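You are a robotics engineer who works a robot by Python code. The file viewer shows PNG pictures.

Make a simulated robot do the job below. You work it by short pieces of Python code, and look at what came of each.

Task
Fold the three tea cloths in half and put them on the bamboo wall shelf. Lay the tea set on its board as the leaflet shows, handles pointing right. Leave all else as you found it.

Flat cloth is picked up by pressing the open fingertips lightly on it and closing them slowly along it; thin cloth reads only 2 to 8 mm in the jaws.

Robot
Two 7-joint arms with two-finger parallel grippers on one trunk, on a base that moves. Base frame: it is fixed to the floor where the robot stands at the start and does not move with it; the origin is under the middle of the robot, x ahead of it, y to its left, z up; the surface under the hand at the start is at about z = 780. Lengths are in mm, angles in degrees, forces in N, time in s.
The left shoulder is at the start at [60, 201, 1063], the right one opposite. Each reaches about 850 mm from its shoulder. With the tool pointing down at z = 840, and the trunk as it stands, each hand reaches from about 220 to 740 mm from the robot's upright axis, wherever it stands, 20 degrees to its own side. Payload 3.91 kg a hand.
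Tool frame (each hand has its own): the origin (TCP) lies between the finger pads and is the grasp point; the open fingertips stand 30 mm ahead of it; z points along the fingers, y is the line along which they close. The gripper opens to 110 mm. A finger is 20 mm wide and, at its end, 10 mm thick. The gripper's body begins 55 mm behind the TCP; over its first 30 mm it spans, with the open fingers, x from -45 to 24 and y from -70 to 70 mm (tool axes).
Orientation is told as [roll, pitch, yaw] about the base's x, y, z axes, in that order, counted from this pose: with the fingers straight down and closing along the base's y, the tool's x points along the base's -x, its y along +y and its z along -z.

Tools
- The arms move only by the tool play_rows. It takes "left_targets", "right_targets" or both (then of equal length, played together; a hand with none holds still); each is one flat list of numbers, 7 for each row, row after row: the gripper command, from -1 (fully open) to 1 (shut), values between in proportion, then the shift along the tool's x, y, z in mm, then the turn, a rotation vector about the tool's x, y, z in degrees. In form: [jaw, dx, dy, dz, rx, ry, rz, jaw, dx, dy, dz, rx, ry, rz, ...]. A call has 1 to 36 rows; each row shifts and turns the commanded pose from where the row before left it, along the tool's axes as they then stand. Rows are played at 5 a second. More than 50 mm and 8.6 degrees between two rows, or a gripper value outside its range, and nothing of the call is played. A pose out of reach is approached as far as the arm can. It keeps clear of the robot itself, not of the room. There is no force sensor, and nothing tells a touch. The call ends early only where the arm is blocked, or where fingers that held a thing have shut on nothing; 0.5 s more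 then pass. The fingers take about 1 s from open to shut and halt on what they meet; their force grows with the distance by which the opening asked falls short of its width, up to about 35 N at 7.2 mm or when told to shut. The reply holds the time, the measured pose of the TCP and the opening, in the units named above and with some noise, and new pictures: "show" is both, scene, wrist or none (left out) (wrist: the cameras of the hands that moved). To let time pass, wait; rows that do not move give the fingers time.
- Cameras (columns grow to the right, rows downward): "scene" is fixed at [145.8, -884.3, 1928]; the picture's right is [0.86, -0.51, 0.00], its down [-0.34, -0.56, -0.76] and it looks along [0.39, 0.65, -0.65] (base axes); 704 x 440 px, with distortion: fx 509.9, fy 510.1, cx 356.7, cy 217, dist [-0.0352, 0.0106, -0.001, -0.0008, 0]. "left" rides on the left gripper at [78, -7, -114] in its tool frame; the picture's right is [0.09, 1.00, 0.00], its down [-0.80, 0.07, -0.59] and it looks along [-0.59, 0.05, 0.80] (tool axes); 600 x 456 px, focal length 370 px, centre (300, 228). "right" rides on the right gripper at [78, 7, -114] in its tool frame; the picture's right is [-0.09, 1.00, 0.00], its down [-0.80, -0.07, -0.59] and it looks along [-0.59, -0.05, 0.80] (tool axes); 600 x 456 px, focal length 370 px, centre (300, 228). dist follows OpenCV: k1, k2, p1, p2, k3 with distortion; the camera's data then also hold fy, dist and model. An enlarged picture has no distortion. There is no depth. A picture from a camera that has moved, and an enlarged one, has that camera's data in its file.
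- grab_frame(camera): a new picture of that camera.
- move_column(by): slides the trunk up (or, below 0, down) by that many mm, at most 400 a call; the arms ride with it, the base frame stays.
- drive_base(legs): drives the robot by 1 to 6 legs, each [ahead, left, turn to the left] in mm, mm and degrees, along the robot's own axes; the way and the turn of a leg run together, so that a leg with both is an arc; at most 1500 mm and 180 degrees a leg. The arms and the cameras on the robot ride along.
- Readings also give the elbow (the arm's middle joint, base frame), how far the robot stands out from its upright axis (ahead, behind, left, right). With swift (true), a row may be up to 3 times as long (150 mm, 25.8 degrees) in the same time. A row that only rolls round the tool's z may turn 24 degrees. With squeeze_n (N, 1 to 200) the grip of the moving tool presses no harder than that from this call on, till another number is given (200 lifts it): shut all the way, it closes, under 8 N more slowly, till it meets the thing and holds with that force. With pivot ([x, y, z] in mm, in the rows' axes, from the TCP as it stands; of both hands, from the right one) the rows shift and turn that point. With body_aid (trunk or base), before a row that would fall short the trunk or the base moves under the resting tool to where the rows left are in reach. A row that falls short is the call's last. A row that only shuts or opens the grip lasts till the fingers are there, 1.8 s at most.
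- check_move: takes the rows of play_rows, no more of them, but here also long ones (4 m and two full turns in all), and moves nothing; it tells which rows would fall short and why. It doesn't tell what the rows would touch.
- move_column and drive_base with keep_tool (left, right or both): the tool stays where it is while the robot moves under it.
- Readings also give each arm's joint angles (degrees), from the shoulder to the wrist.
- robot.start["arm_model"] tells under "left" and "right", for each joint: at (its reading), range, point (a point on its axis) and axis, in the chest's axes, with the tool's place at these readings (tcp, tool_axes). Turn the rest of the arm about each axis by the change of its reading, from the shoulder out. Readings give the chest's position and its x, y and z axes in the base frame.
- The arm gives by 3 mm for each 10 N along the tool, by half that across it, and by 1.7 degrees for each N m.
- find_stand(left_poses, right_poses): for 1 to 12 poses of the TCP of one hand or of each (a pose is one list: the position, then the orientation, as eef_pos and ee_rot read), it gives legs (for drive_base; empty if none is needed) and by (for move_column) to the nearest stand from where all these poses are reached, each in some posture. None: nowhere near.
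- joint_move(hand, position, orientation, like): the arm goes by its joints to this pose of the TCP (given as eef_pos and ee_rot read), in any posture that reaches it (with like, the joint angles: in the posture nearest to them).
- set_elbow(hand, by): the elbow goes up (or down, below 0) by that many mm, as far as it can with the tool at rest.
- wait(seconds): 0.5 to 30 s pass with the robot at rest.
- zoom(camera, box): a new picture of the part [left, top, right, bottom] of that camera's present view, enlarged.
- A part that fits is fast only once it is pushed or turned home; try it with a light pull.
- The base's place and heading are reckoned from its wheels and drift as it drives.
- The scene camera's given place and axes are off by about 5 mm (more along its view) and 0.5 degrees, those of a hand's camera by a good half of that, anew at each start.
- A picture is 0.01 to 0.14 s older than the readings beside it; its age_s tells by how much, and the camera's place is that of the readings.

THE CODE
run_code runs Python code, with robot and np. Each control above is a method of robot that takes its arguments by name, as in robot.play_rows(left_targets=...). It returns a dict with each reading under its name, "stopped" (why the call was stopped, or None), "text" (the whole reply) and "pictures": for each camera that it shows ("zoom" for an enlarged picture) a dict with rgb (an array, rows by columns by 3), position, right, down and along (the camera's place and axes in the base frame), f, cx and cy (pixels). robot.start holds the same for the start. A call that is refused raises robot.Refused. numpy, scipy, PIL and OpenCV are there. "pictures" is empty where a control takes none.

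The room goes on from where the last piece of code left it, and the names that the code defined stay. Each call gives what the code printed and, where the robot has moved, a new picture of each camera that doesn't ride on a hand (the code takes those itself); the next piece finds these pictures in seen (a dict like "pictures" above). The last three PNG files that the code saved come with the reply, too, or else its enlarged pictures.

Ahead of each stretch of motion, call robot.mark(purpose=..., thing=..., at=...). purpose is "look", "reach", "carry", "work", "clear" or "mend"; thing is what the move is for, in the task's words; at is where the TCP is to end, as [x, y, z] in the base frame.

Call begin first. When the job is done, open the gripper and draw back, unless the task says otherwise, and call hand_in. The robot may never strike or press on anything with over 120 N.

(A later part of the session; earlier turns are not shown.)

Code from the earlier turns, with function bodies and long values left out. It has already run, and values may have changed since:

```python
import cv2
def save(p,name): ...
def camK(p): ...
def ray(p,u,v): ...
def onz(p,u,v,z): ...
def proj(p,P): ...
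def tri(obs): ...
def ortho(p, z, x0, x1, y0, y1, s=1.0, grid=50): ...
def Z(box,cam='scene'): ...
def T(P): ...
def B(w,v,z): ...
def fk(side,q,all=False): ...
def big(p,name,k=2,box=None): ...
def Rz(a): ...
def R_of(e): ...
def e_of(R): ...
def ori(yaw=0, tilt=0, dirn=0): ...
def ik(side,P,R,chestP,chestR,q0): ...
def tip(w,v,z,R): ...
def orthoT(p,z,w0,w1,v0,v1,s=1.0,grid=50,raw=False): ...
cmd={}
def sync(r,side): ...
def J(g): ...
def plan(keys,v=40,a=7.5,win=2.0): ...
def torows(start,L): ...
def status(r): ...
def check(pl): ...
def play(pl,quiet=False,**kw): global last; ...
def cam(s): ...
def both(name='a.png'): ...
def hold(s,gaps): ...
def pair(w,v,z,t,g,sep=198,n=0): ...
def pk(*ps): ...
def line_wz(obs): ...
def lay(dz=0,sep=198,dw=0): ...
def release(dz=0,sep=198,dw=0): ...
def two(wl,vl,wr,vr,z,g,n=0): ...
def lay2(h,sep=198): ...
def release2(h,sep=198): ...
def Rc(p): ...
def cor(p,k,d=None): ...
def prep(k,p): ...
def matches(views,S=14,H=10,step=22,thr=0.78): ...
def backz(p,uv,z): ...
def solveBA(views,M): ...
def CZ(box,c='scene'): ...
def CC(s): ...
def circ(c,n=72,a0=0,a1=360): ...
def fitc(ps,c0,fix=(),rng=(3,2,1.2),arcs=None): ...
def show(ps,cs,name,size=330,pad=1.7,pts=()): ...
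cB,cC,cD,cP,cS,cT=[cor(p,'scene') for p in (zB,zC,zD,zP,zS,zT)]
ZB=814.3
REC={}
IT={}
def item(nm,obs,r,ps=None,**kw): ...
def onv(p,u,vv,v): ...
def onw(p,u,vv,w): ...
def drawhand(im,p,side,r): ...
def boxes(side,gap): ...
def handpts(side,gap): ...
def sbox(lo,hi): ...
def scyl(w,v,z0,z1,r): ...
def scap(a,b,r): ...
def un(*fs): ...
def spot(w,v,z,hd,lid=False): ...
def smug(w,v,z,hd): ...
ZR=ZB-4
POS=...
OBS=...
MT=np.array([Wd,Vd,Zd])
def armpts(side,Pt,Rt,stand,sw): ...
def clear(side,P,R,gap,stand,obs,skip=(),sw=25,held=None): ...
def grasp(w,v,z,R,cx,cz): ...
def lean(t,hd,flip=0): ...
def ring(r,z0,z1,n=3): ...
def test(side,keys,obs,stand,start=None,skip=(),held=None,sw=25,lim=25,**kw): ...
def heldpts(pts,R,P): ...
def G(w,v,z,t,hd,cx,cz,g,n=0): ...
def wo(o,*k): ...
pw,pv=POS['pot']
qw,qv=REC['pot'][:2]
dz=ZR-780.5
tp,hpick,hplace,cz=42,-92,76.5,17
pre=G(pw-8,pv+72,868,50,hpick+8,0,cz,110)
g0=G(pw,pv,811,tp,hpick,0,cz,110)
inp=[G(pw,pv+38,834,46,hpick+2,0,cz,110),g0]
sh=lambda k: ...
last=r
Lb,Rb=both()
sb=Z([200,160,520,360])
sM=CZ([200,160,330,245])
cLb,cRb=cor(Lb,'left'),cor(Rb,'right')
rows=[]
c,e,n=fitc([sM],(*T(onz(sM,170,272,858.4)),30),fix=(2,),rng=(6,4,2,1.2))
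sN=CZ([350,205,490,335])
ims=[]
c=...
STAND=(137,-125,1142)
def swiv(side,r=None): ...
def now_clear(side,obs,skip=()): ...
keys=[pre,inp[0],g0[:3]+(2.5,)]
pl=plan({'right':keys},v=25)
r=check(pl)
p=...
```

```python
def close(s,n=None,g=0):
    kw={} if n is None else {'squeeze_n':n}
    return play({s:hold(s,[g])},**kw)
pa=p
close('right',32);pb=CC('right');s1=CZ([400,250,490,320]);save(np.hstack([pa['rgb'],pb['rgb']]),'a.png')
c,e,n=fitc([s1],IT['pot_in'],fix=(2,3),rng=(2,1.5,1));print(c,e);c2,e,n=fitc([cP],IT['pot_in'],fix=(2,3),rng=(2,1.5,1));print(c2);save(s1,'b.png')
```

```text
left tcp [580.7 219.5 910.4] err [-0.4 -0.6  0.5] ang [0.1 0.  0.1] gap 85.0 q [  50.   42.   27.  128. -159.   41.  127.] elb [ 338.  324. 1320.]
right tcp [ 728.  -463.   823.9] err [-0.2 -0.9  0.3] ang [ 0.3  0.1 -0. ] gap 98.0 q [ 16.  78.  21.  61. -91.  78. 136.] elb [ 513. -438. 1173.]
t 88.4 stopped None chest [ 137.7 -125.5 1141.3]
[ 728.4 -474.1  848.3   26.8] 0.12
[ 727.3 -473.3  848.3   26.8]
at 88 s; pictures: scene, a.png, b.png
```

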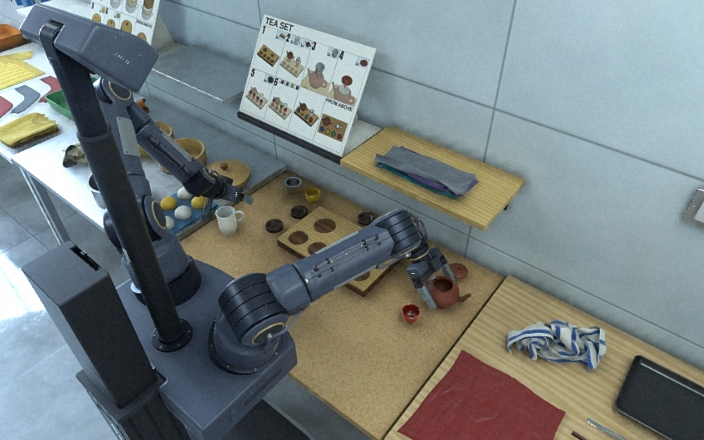

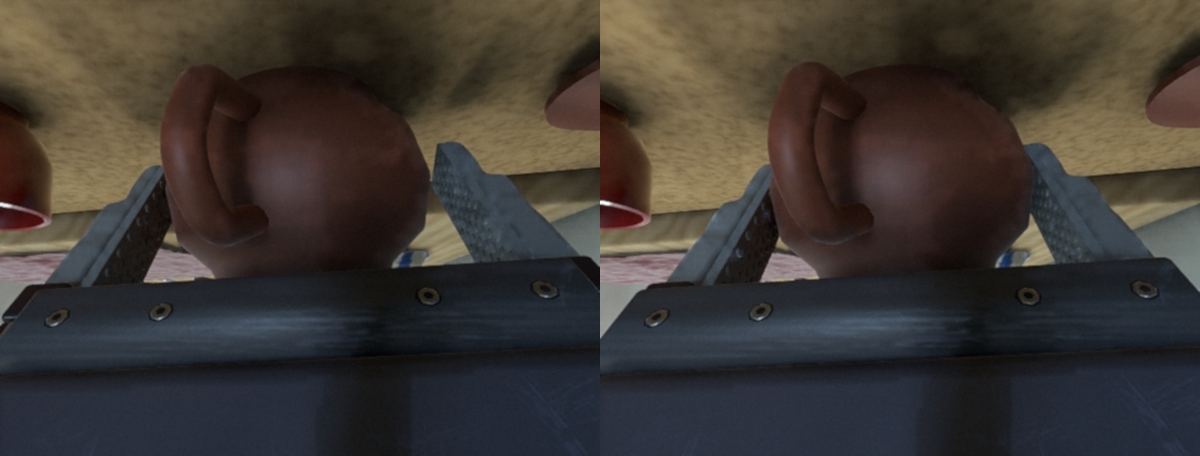

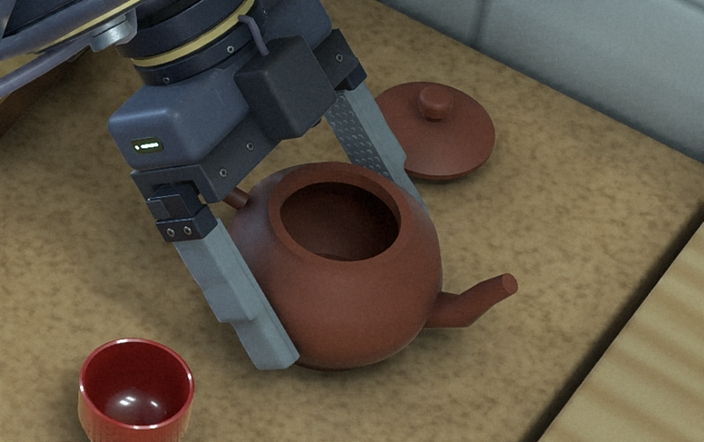

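```python
hplace=76
car=[G(pw-3,pv,838,tp,hpick+8,0,cz,0,2.5),G(700,pv+25,872,tp,-55,0,cz,0),G(640,-360,882,tp,-15,0,cz,0),G(635,-160,875,tp,45,0,cz,0),G(qw-25,qv-15,811+dz+18,tp,hplace-4,0,cz,0),G(qw,qv,811+dz+14,tp,hplace,0,cz,0,2)]
pl=plan({'right':car},v=35,a=7.5);r=check(pl)
if 'every row' in r['text']:
    robot.mark(purpose='carry',thing='teapot',at=car[-1][0].tolist())
    play(pl);now_clear('right',wo(OBS,'pot'));pc=CC('right');save(np.hstack([pb['rgb'],pc['rgb']]),'a.png');s2=CZ([275,170,395,260]);save(s2,'b.png');save(cam('left'),'c.png')
```

```text
28 rows: every row is in reach
left tcp [580.6 219.9 910.2] err [-0.5 -0.1  0.3] ang [0. 0. 0.] gap 85.0 q [  50.   42.   27.  128. -159.   41.  127.] elb [ 338.  325. 1320.]
right tcp [731.6 -36.4 867.3] err [-0.4  0.1 -0.1] ang [ 0.1  0.  -0.3] gap 98.0 q [ -11.   76.    1.   68. -140.  -28.   80.] elb [ 516. -297. 1243.]
t 94.5 stopped None chest [ 137.8 -124.8 1142.6]
right swivel 22 L 539 [('shelf', (14.2, 'arm')), ('board', (24.0, 'f1')), ('brk', (42.5, 'arm')), ('stack', (44.2, 'arm'))]
at 94 s; pictures: scene, a.png, b.png, c.png
```

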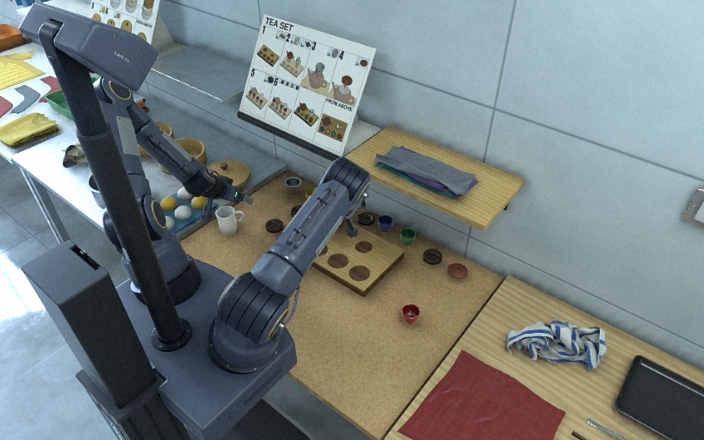

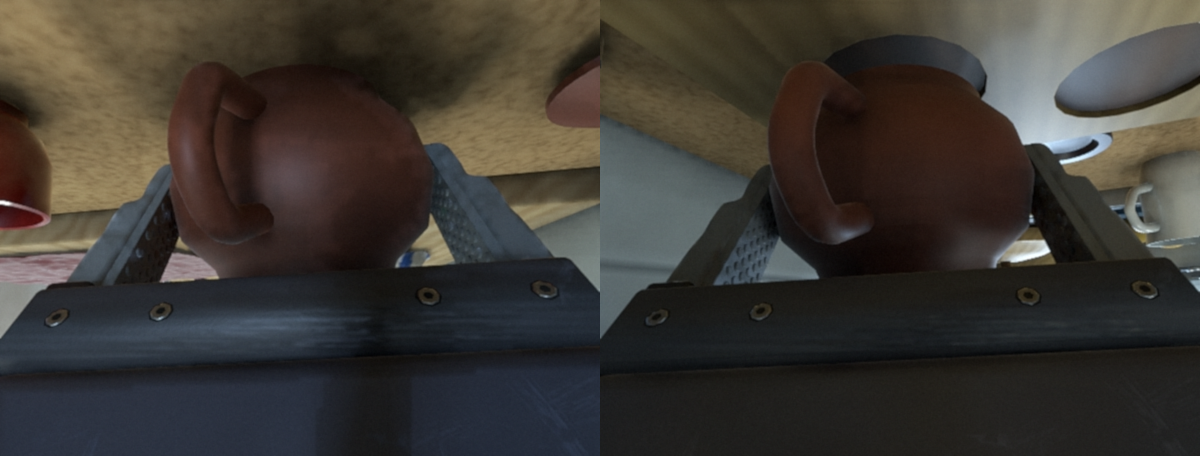

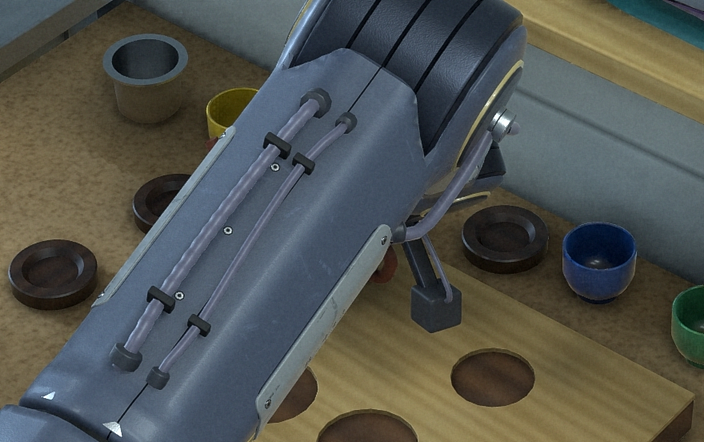

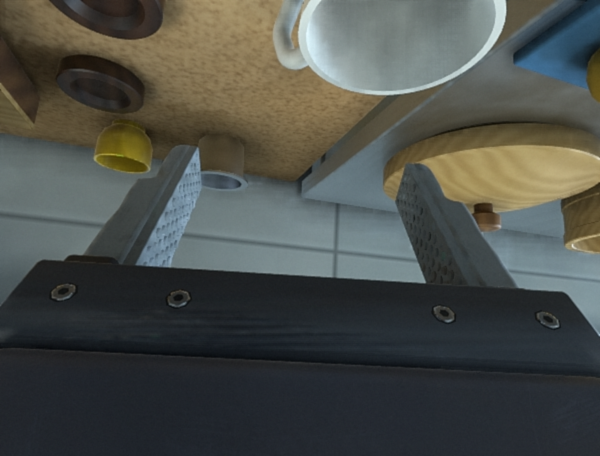

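```python
def over(p,cs,name=None,k=2):
    im=cv2.resize((255*(p['rgb']/255.)**0.7).astype(np.uint8),None,fx=k,fy=k,interpolation=cv2.INTER_CUBIC)
    for c in cs:
        if (B(*c[:3])-p['position'])@p['along']<30: continue
        for q in proj(p,circ(c,48)):
            if abs(q).max()<2000: cv2.circle(im,tuple(((q+.5)*k-.5).round().astype(int).tolist()),1,(0,255,255),-1)
    if name: save(im,name)
    return im
pz=CZ([200,0,600,160],'right');over(pz,REC.values(),'a.png')
c,e,n=fitc([pz],REC['pot'],fix=(2,3),arcs=[(170,330)],rng=(3,2,1));print(c,e,REC['pot'])
c,e,n=fitc([pz],REC['c1'],fix=(2,3),rng=(3,2,1));print(c,e,REC['c1'])
```

```text
[732.5 -28.1 814.3  36.6] 0.09 [734.7 -25.4 814.3  36.6]
[637.3  -1.2 814.3  31.7] 0.15 [638.6   1.9 814.3  31.7]
at 94 s; pictures: a.png
```

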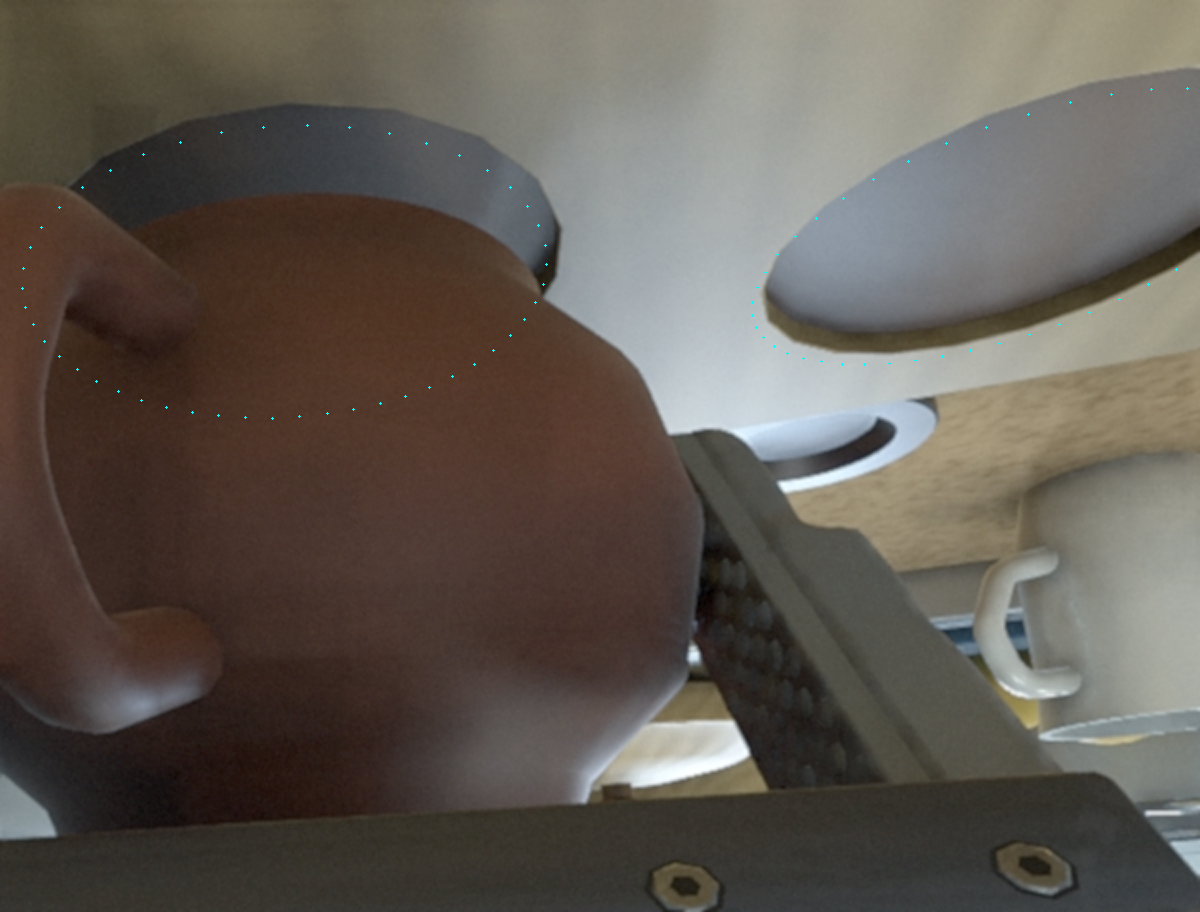

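```python
c,e,n=fitc([pz],(637.3,-1.2,814.3,31.7),fix=(3,),rng=(2,1,.7));print('c1 free z',c,e)
c,e,n=fitc([pz],(732.5,-28.1,814.3,36.6),fix=(3,),arcs=[(180,320)],rng=(2,1,.7));print('pot free z',c,e)
for zz_ in (814.3,815.3,816.3):
    a,e1,_=fitc([pz],(637.3,-1.2,zz_,31.7),fix=(2,),rng=(3,2,1,.7));b,e2,_=fitc([pz],(732.5,-28.1,zz_,36.6),fix=(2,3),arcs=[(180,320)],rng=(3,2,1,.7));print(zz_,a,e1,b,e2,(b-a)[:2])
zf=780.5+dz+14-0.3
for rr in (33.5,34.5,35.5):
    f,e,n=fitc([pz],(qw,qv,zf,rr),fix=(2,3),arcs=[(200,305)],rng=(3,2,1,.7));print('foot',f,e)
f,e,n=fitc([pz],(qw,qv,zf,34.5),fix=(2,),arcs=[(200,305)],rng=(3,2,1,.7));print('foot',f,e)
over(pz,[f,b,a],'a.png')
```

```text
c1 free z [637.1   0.5 813.4  31.7] 0.06
pot free z [732.5 -27.7 814.1  36.6] 0.12
814.3 [637.7  -1.2 814.3  31.4] 0.06 [732.5 -28.  814.3  36.6] 0.11 [ 94.8 -26.8]
815.3 [638.3  -3.1 815.3  31. ] 0.06 [732.3 -29.2 815.3  36.6] 0.12 [ 94.  -26.1]
816.3 [639.   -5.  816.3  30.6] 0.06 [732.1 -30.4 816.3  36.6] 0.14 [ 93.1 -25.3]
foot [734.4 -25.4 824.   33.5] 0.07
foot [733.4 -29.  824.   34.5] 0.05
foot [734.  -28.1 824.   35.5] 0.11
foot [733.1 -29.5 824.   33.9] 0.05
at 94 s; pictures: a.png
```

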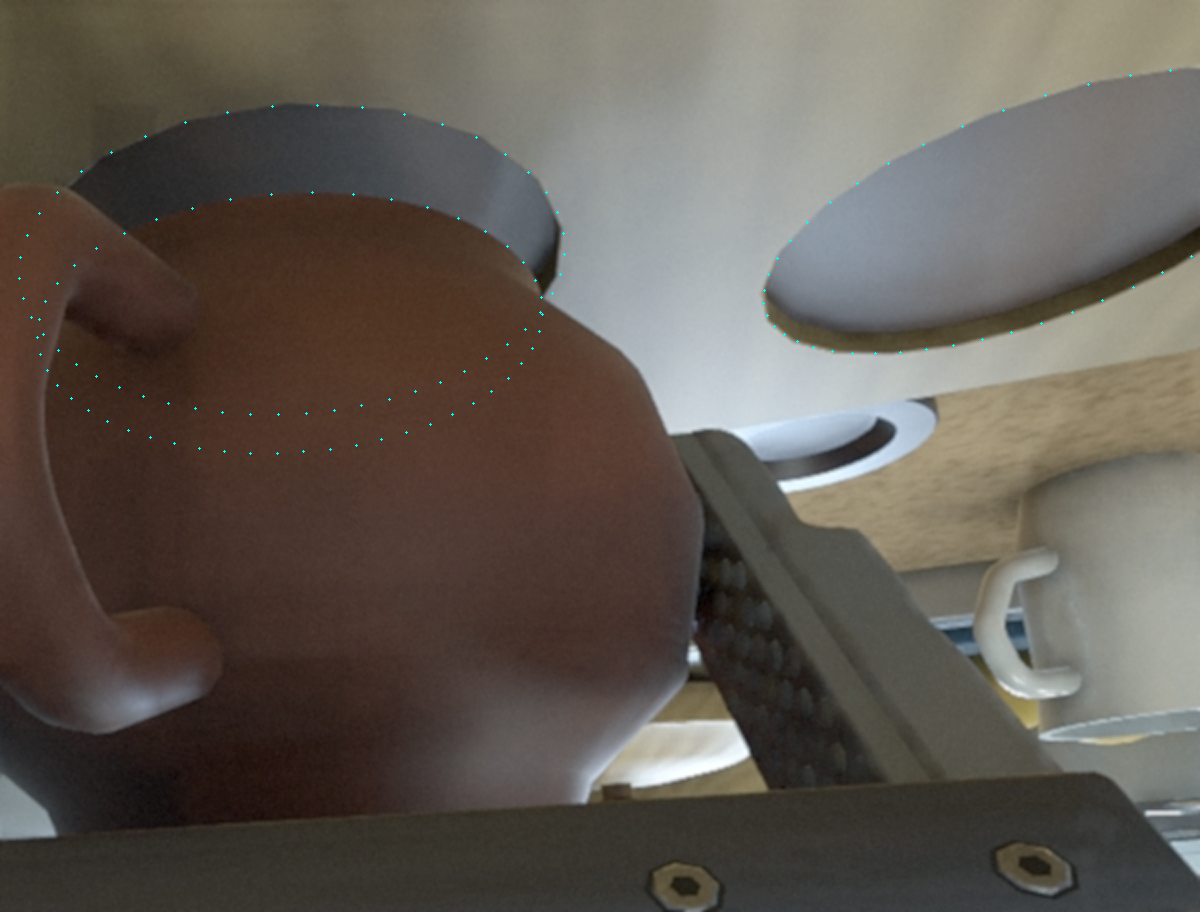

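```python
k=G(733.9,-25.2,811+dz-0.5,tp,hplace,0,cz,0,3)
play(plan({'right':[k]},win=1));pz=CZ([200,0,600,160],'right');over(pz,[(732.5,-28,814.3,36.6)],'a.png')
```

```text
Traceback (most recent call last):
  File "code54", line 3, in <module>
    play(plan({'right':[k]},win=1));pz=CZ([200,0,600,160],'right');over(pz,[(732.5,-28,814.3,36.6)],'a.png')
         ~~~~^^^^^^^^^^^^^^^^^^^^^
  File "code14", line 16, in plan
    ts=np.array(ts);N=int(np.ceil(ts[-1]+win-1e-6));ts*=(N-win)/ts[-1];out={}
                                                    ^^^^^^^^^^^^^^^^^^
numpy._core._exceptions._UFuncOutputCastingError: Cannot cast ufunc 'multiply' output from dtype('float64') to dtype('int64') with casting rule 'same_kind'
at 94 s; pictures: none, as the robot has not moved
```

```python
_plan=plan
def plan(keys,**kw): return _plan({s:[tuple(k[:3])+(float(k[3]) if len(k)>3 else 0.,) for k in ks] for s,ks in keys.items()},**kw)
k=G(733.9,-25.2,811+dz-0.5,tp,hplace,0,cz,0,3)
play(plan({'right':[k]},win=1));pz=CZ([200,0,600,160],'right');over(pz,[(732.5,-28,814.3,36.6)],'a.png')
```

```text
left tcp [580.8 220.2 910.2] err [-0.3  0.1  0.3] ang [0. 0. 0.] gap 85.0 q [  50.   42.   27.  128. -159.   41.  127.] elb [ 338.  325. 1320.]
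right tcp [731.4 -36.3 853.8] err [ 0.2 -0.   0.9] ang [ 0.1 -0.1  0.1] gap 98.0 q [ -10.   78.    2.   67. -140.  -28.   78.] elb [ 520. -296. 1232.]
t 95.7 stopped None chest [ 137.7 -124.7 1142.7]
at 96 s; pictures: scene, a.png
```

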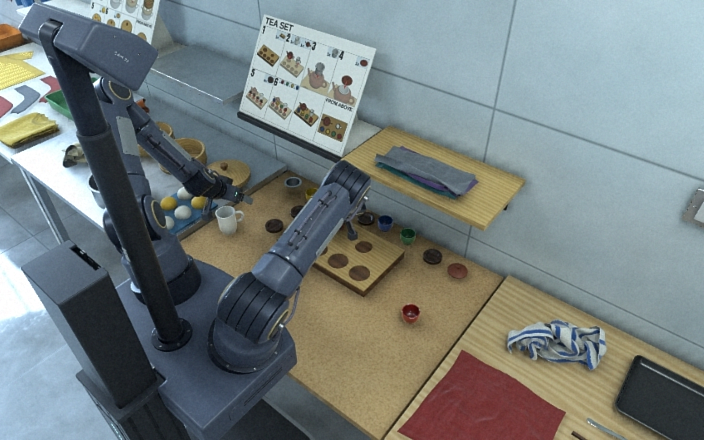

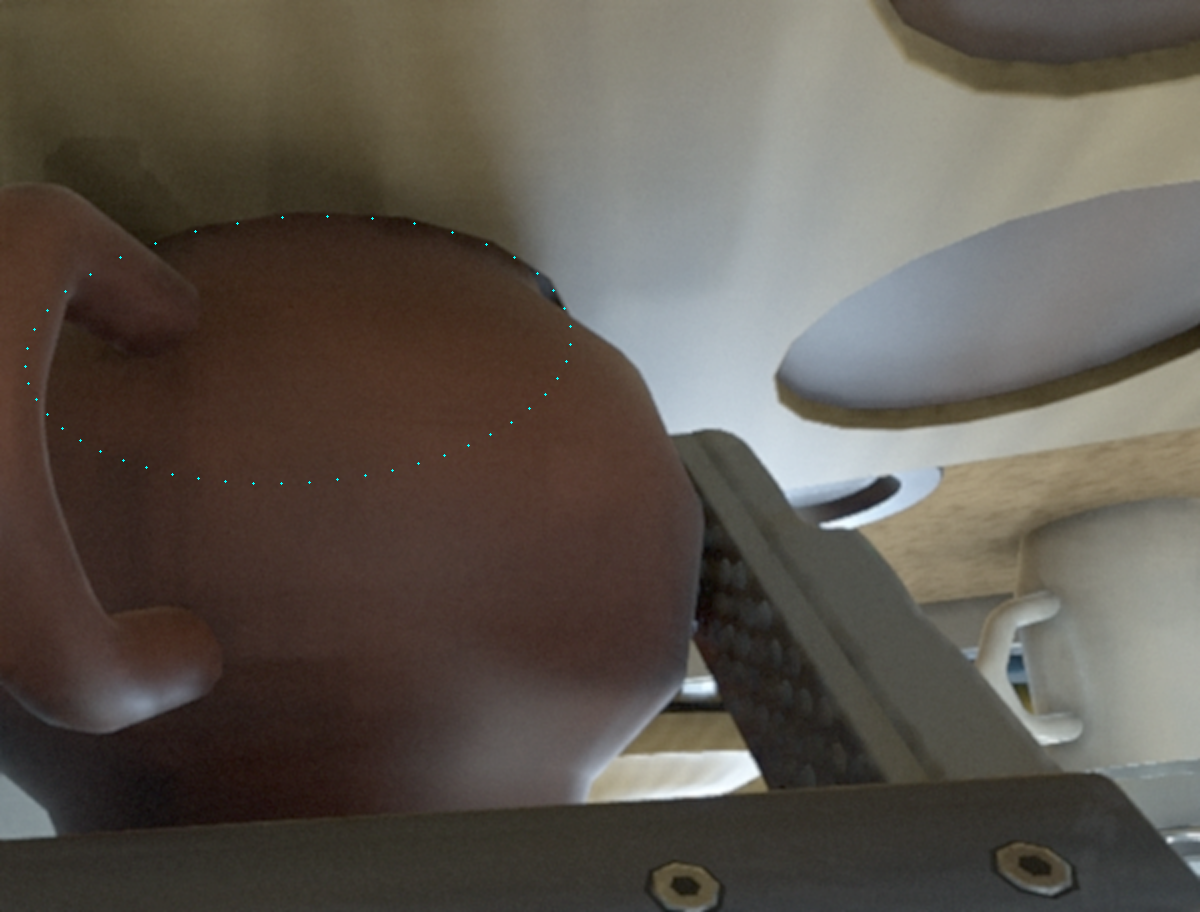

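```python
OBS['pot']=spot(734,-25.5,ZR,-90)
sM=CZ([200,175,290,240]);lz=CZ([230,0,560,140],'left')
c,e,n=fitc([sM],IT['mug'],fix=(2,),rng=(8,6,4,2,1.2));print('scene only',c,e)
c2,e,n=fitc([sM,lz],c,rng=(3,2,1.2),arcs=[(0,360),(-70,110)]);print(c2,e,n)
c3,e,n=fitc([lz],c,fix=(2,),rng=(3,2,1.2),arcs=[(-70,110)]);print(c3,e,n)
save(np.hstack([over(sM,[c],k=1),over(lz,[c],k=1)[:442]]),'a.png')
```

```text
scene only [548.1 236.9 858.4  29.7] 0.18
[547.7 235.7 859.2  29.7] 0.21 134
[546.9 235.4 858.4  31.2] 0.03 72
at 96 s; pictures: a.png
```

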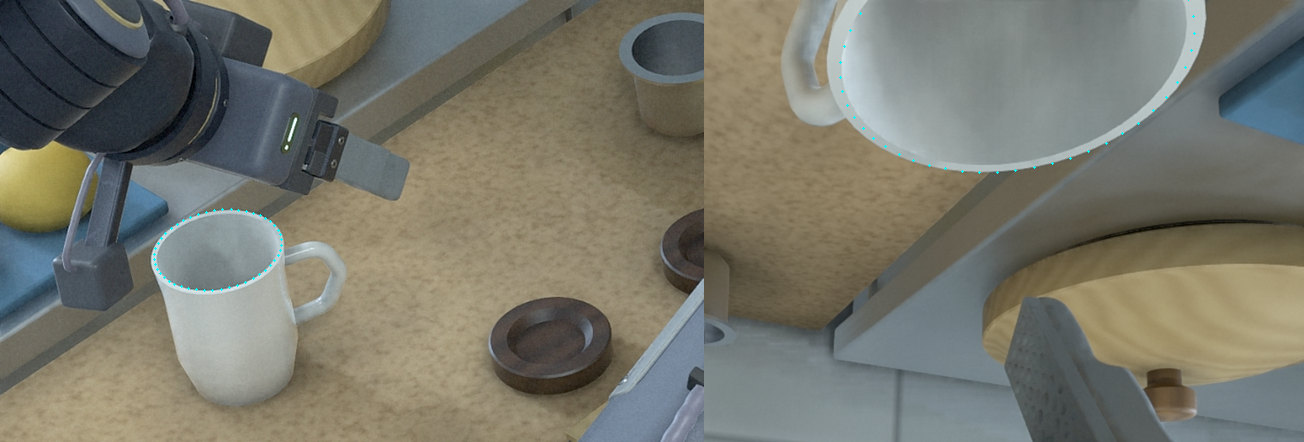

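```python
POS['mug']=(547.3,235.6);mw,mv=POS['mug']
h=T(tri([(sM,325,247),(lz,97,103)])[0]);print(h,np.degrees(np.arctan2(h[1]-mv,h[0]-mw)))
h=T(onz(sM,343,272,835));print(h,np.degrees(np.arctan2(h[1]-mv,h[0]-mw)))
OBS['mug']=smug(mw,mv,780.5,-29.5)
hm=18
gm=G(mw,mv,839,38,hm,0,6,80,2.5)
kL=[G(572,238,905,41,hm,0,6,82),G(mw-10,mv-3,895,39,hm,0,6,80),G(mw-8,mv-2.5,860,38,hm,0,6,80),gm]
test('left',kL,OBS,STAND,v=25)
lw,lv=POS['lid']
out=[G(qw-8,qv-35,811+dz+16,45,hplace,0,cz,110),G(qw-28,qv-82,811+dz+52,50,70,0,cz,110),G(690,-290,905,48,25,0,cz,70),G(lw-55,lv+5,865,42,-5,6,25,44)]
st=list(cmd['right']);st[2]=110
test('right',out,OBS,STAND,start=st,sw=22)
old=cmd['right'];cmd['right']=st
plR=plan({'right':out},v=35);check(plR);cmd['right']=old
plL=plan({'left':kL},v=25);check(plL)
```

```text
[589.5 210.2 844.8] -31.027153864177677
[590.4 200.6 835. ] -39.04919208387099
left 9 rows Lmax 290 {'mug': (8.4, 'f1', 4)}
right 16 rows Lmax 540 {'pot': (4.8, 'f1', 1), 'board': (11.7, 'f1', 1), 'shelf': (21.6, 'arm', 2)}
17 rows: every row is in reach
9 rows: every row is in reach
at 96 s; pictures: scene
```

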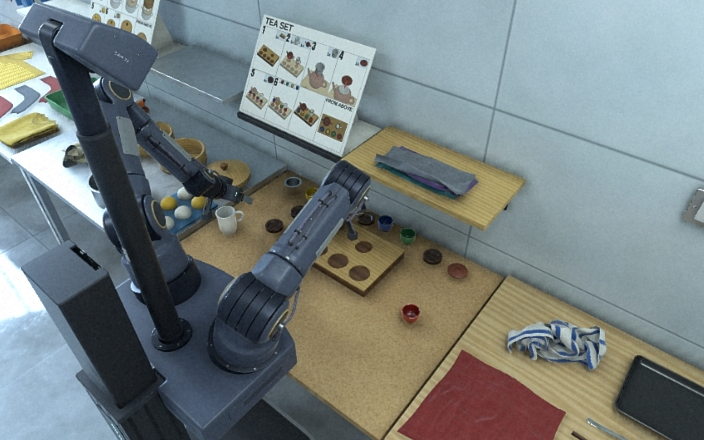

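```python
robot.mark(purpose='clear',thing='teapot',at=out[-1][0].tolist())
play({'right':hold('right',[110])+plR['right']});now_clear('right',OBS)
robot.mark(purpose='reach',thing='jug',at=gm[0].tolist())
play(plL);pm=CC('left');pl_=CC('right');save(np.hstack([pm['rgb'],pl_['rgb']]),'a.png');s3=CZ([200,165,380,280]);save(s3,'b.png')
```

```text
left tcp [580.9 219.3 910.5] err [-0.2 -0.8  0.6] ang [0.1 0.  0.1] gap 85.0 q [  50.   42.   27.  128. -158.   41.  127.] elb [ 338.  324. 1320.]
right tcp [ 785.6 -451.9  888.3] err [ 0.5 -0.3  0.7] ang [0.3 0.1 0.1] gap 45.0 q [  47.   68.   49.   86. -123.   35.   66.] elb [ 408. -586. 1180.]
t 100.8 stopped None chest [ 137.3 -126.  1141.1]
right swivel 65 L 477 [('shelf', (45.7, 'arm')), ('lid', (67.1, 'f2')), ('stack', (74.2, 'arm')), ('red', (74.4, 'cam'))]
left tcp [543.2 233.3 844.1] err [-0.6 -1.1  0.4] ang [ 0.1 -0.   0.1] gap 79.0 q [  61.   54.   29.  127. -164.   47.  122.] elb [ 329.  367. 1248.]
right tcp [ 785.2 -451.6  887.5] err [ 0.1  0.1 -0.1] ang [ 0.3  0.1 -0. ] gap 45.0 q [  47.   68.   49.   86. -124.   35.   66.] elb [ 408. -586. 1180.]
t 103.0 stopped None chest [ 137.3 -125.8 1141.8]
at 103 s; pictures: scene, a.png, b.png
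```

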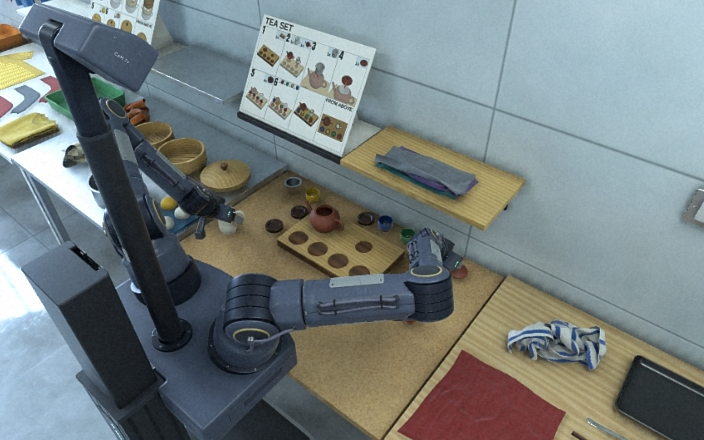

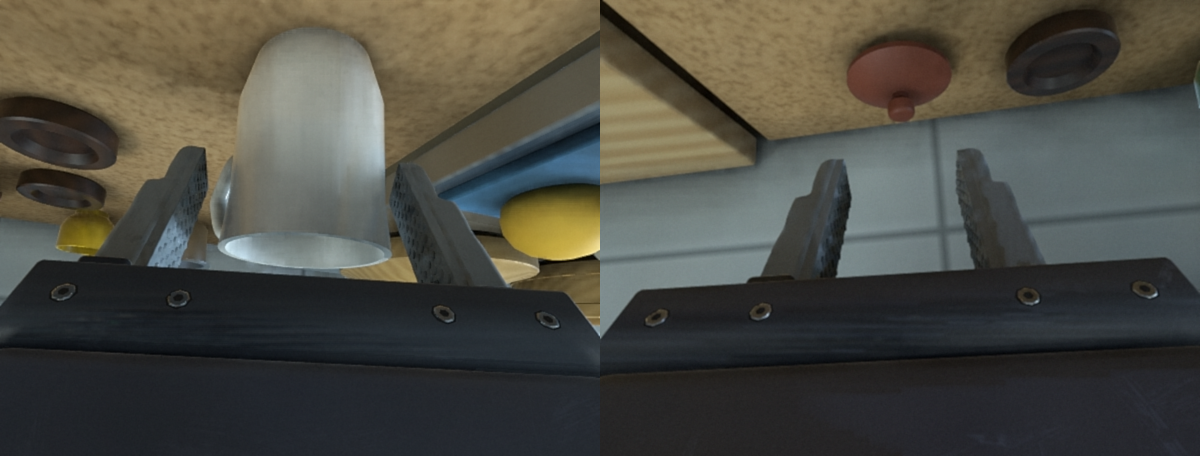

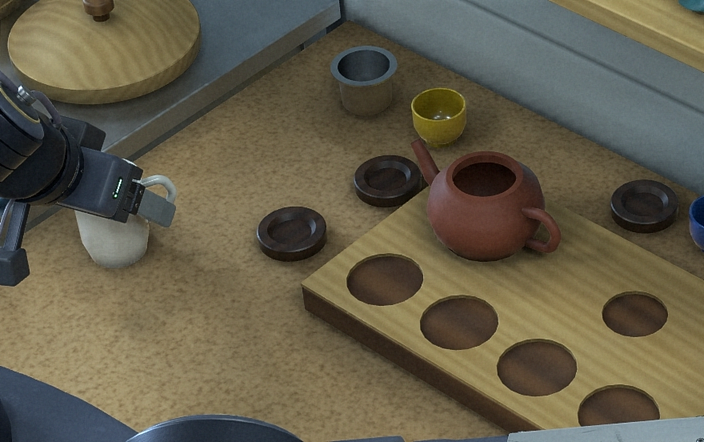

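```python
c,e,n=fitc([s3],(734,-25.5,878.2,26.8),fix=(2,3));print('pot rim',c,e)
close('left',25);pm2=CC('left')
Pm=np.array(last['left_eef_pos']);Rm=R_of(last['left_ee_rot'])
f,e,n=fitc([pm2],(mw,mv,858.6,31.2),fix=(3,),arcs=[(95,265)],rng=(2,1.5,1));print('mug rim',f,e)
over(pm2,[f,(mw,mv,780.5,24)],'a.png')
hmg=heldpts(np.vstack([ring(24,0,0,1),ring(31,25,78),[[50,-30,55]]])+[mw,mv,780.5],gm[1],gm[0])
uw,uv_=734.4,-186.8;hm2=-41
kC=[G(mw,mv,885,38,hm,0,6,0,2.5),G(575,100,905,38,-5,0,6,0),G(625,-120,900,38,-33,0,6,0),G(uw-30,uv_+3,839+dz+18,38,hm2,0,6,0),G(uw,uv_,839+dz+12,38,hm2,0,6,0,2)]
test('left',[(*k[:2],60,k[3]) for k in kC],wo(OBS,'mug'),STAND,held=hmg,skip=('table',),v=35)
pl=plan({'left':kC},v=35);r=check(pl)
```

```text
pot rim [735.1 -26.5 878.2  26.8] 0.11
left tcp [543.4 233.4 844.2] err [-0.4 -1.   0.5] ang [0.1 0.2 0. ] gap 58.5 q [  61.   54.   29.  127. -164.   47.  122.] elb [ 329.  367. 1250.]
right tcp [ 785.4 -451.5  887.8] err [0.3 0.1 0.2] ang [0.3 0.1 0.1] gap 45.0 q [  47.   68.   49.   86. -124.   35.   66.] elb [ 408. -586. 1180.]
t 104.9 stopped None chest [ 137.3 -125.7 1141.9]
mug rim [551.4 235.4 859.1  31.2] 0.13
left 20 rows Lmax 483 {'board': (8.0, 'held', 20)}
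20 rows: every row is in reach
at 105 s; pictures: scene, a.png
```

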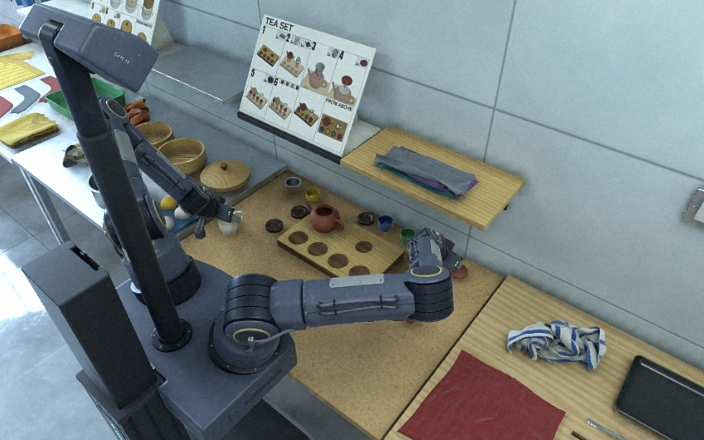

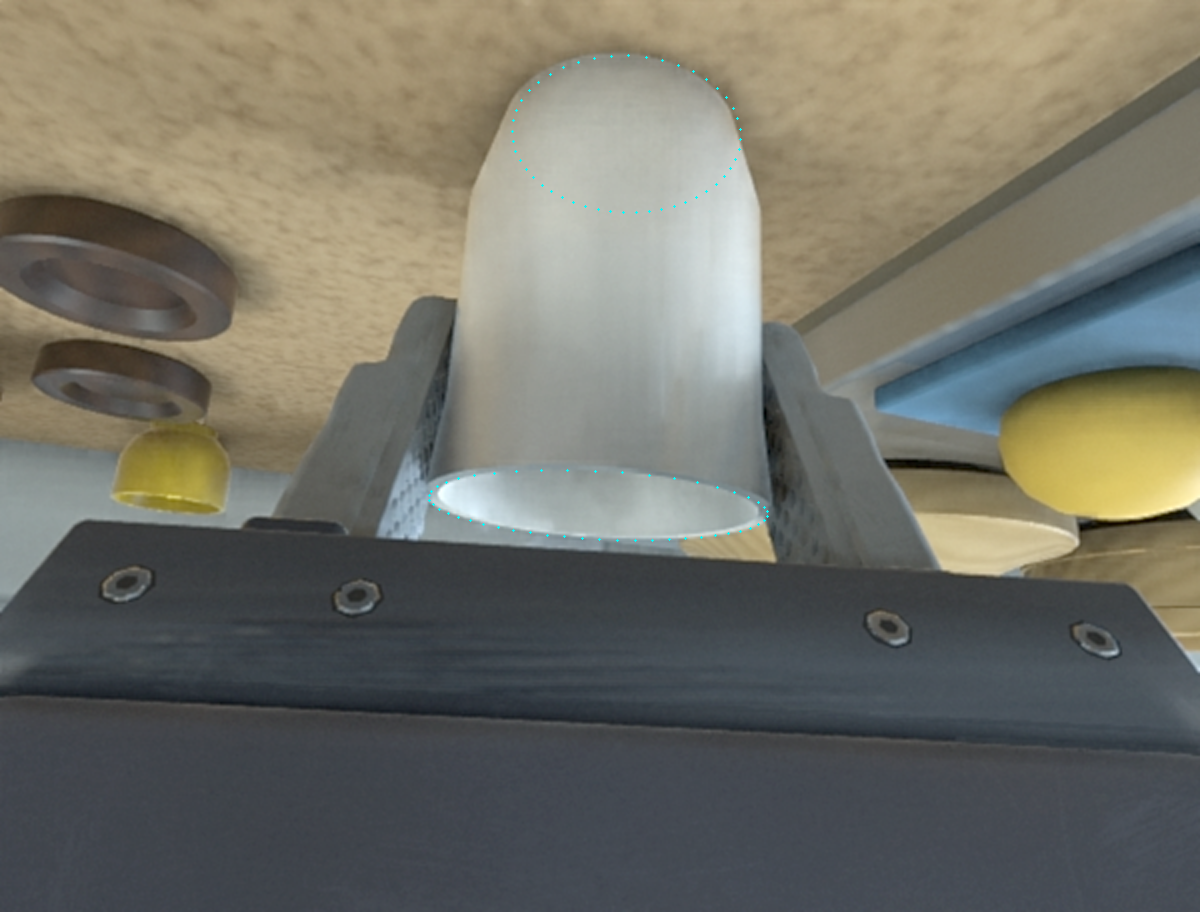

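```python
f0,e,n=fitc([pm2],(mw,mv,780.5,24),fix=(2,3),arcs=[(140,255)],rng=(2,1.5,1));print('foot at pick',f0,e)
footm=(B(*f0[:3])-Pm)@Rm
robot.mark(purpose='carry',thing='jug',at=kC[-1][0].tolist())
play(pl);now_clear('left',wo(OBS,'mug'))
def intool(side,x): return T(np.array(last[side+'_eef_pos'])+R_of(last[side+'_ee_rot'])@x)
pz=CZ([170,0,450,200],'left');ft=intool('left',footm);print('foot now',ft)
c,e,n=fitc([pz],(uw,uv_,ZB-.3,26.8),fix=(2,3),arcs=[(75,200)],rng=(3,2,1));print('recess',c,e,n)
over(pz,[c,(*ft,24)],'a.png');save(CZ([300,190,420,280]),'b.png')
```

```text
foot at pick [547.4 234.1 780.5  24. ] 0.08
left tcp [ 731.4 -184.4  885.2] err [-0.2 -0.1 -0.3] ang [ 0.1  0.3 -0.2] gap 58.8 q [-10.  68.  11.  84. -97.   9.  60.] elb [ 505.   69. 1277.]
right tcp [ 785.4 -452.5  887.4] err [ 0.3 -0.9 -0.2] ang [0.4 0.1 0. ] gap 45.0 q [  47.   68.   49.   86. -124.   36.   66.] elb [ 408. -587. 1180.]
t 110.1 stopped None chest [ 138.1 -127.  1141.5]
left swivel 30 L 484 [('shelf', (40.8, 'arm')), ('board', (41.0, 'f1')), ('pot', (43.2, 'body')), ('leaflet', (64.9, 'arm'))]
foot now [ 733.7 -187.5  821.5]
recess [ 735.3 -185.8  814.    26.8] 0.08 72
at 110 s; pictures: scene, a.png, b.png
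```

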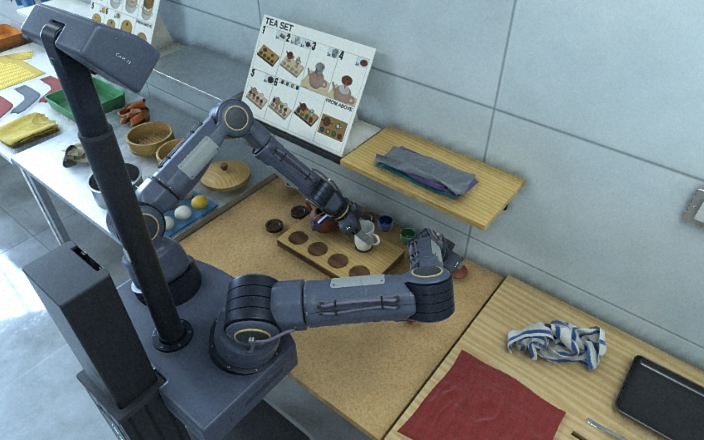

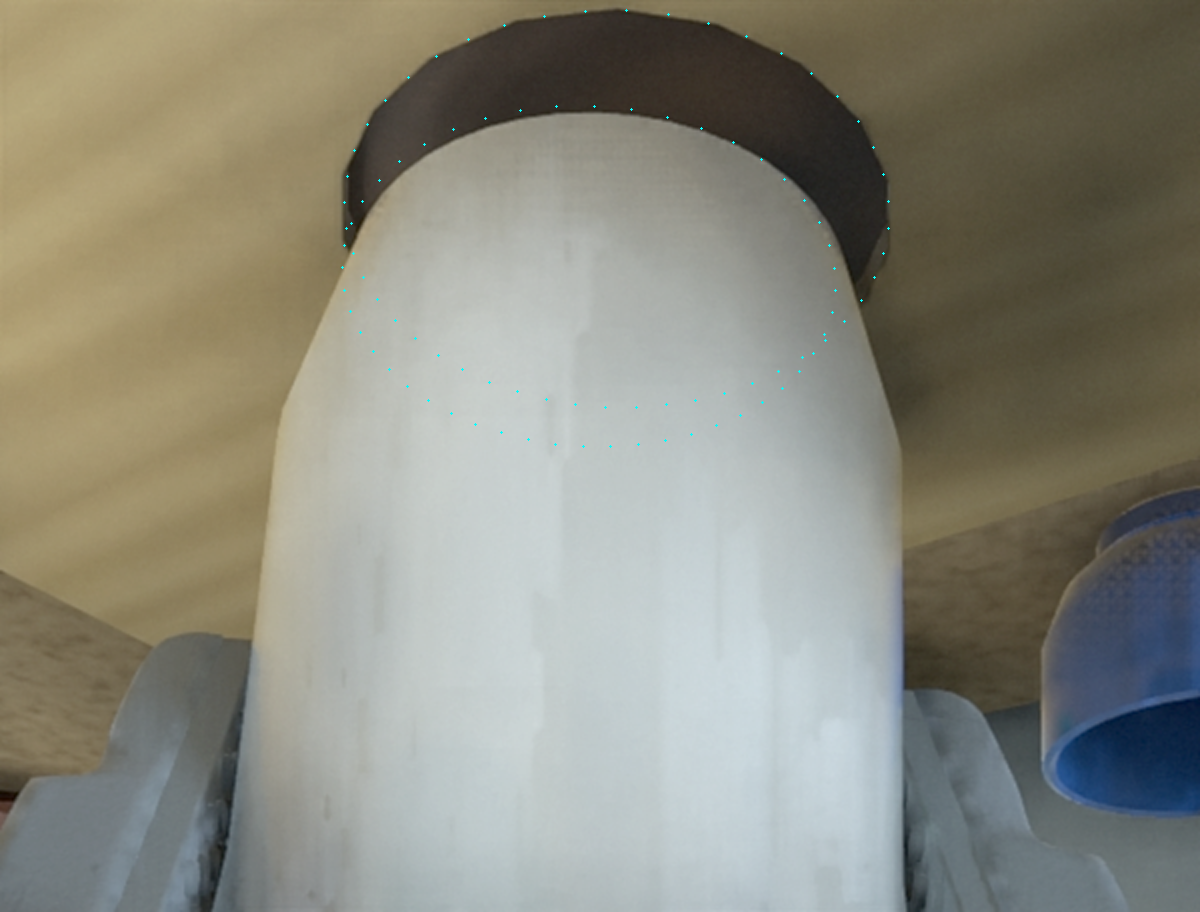

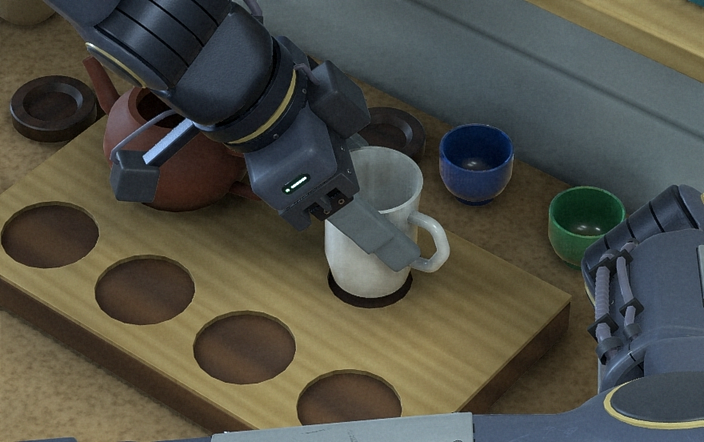

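```python
k=G(uw+1.0,uv_+1.2,839+dz,38,hm2,0,6,0,3)
play(plan({'left':[k]},win=1));pz=CZ([170,0,450,200],'left');print(intool('left',footm));over(pz,[c],'a.png',k=1)
OBS['mug']=smug(735.3,-185.8,ZR,-90)
sw_,sv_=POS['str'];hs=18
outL=[G(uw-32,uv_+30,839+dz+45,42,hm2,0,6,78),G(650,-20,930,42,-15,0,6,78),G(sw_-62,sv_-20,875,38,hs,5.5,25,80)]
st=list(k[:2])+[78]
test('left',outL,OBS,STAND,start=st,v=35)
old=cmd['left'];cmd['left']=st;plL=plan({'left':outL},v=35);check(plL);cmd['left']=old
```

```text
left tcp [ 732.4 -182.8  873.8] err [-0.2  0.4  0.3] ang [ 0.1  0.3 -0.1] gap 58.8 q [  -8.   70.   12.   84. -102.   10.   63.] elb [ 510.   73. 1266.]
right tcp [ 785.4 -452.6  887.5] err [ 0.3 -1.  -0.1] ang [0.4 0.1 0. ] gap 45.0 q [  47.   68.   49.   86. -124.   36.   66.] elb [ 408. -587. 1180.]
t 111.2 stopped None chest [ 138.1 -127.1 1141.5]
[ 734.7 -185.8  810.1]
left 15 rows Lmax 482 {'pot': (3.9, 'f2', 12), 'mug': (6.4, 'f2', 3)}
15 rows: every row is in reach
at 111 s; pictures: scene, a.png
```

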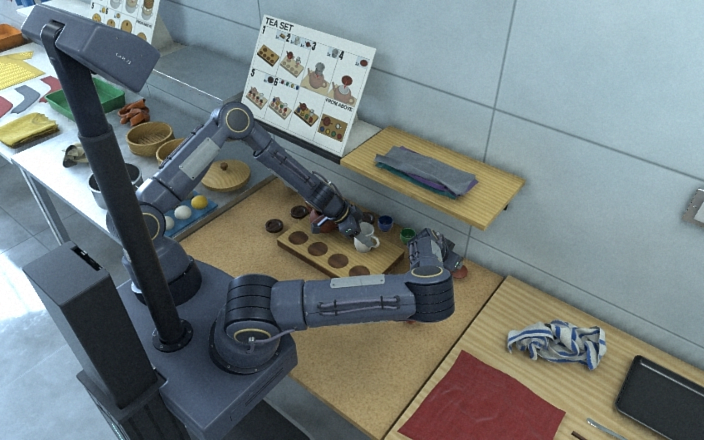

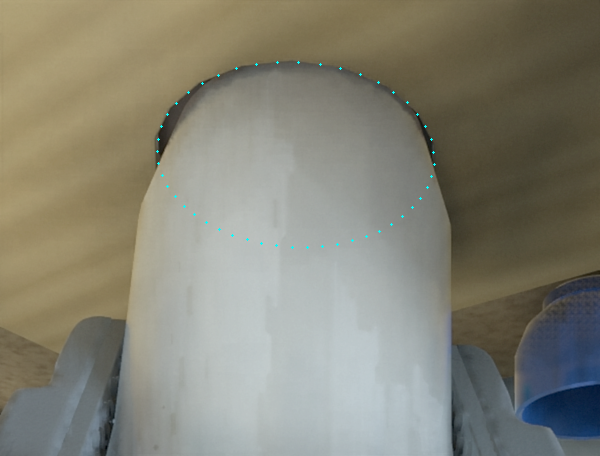

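```python
outL=[G(uw-32,uv_+30,839+dz+45,42,hm2,0,6,78),G(645,-30,930,42,-15,0,6,78),G(700,130,915,40,8,5,20,80),G(sw_-52,sv_-17,875,38,hs,5.5,25,80)]
test('left',outL,OBS,STAND,start=st,v=38)
old=cmd['left'];cmd['left']=st;plL=plan({'left':outL},v=38);r=check(plL);cmd['left']=old
if 'every row' in r['text']:
    robot.mark(purpose='clear',thing='jug',at=outL[-1][0].tolist())
    play({'left':hold('left',[78])+plL['left']});now_clear('left',OBS)
    ps=CC('left');pz=CZ([200,0,420,170],'left');s4=CZ([255,165,400,265]);save(s4,'b.png')
    c,e,n=fitc([pz],IT['str'],fix=(2,),rng=(4,3,2,1));print('strainer',c,e);over(pz,[c],'a.png');save(ps,'c.png')
```

```text
left 15 rows Lmax 482 {'mug': (6.9, 'f2', 2), 'pot': (20.2, 'f1', 4)}
15 rows: every row is in reach
left tcp [768.  188.7 899.1] err [-0.1  0.4  1. ] ang [ 0.  -0.1 -0.2] gap 80.8 q [  30.   57.   26.   89. -116.   34.   91.] elb [ 442.  271. 1266.]
right tcp [ 785.4 -451.9  887.7] err [ 0.4 -0.2  0.1] ang [0.3 0.1 0.1] gap 45.0 q [  47.   68.   49.   86. -124.   35.   66.] elb [ 408. -587. 1181.]
t 115.9 stopped None chest [ 137.9 -126.1 1142.8]
left swivel 42 L 464 [('shelf', (30.2, 'arm')), ('yel', (53.4, 'f2')), ('leaflet', (56.4, 'arm')), ('str', (57.1, 'f1'))]
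strainer [829.6 209.3 826.1  30.8] 0.06
at 116 s; pictures: scene, b.png, a.png, c.png
```

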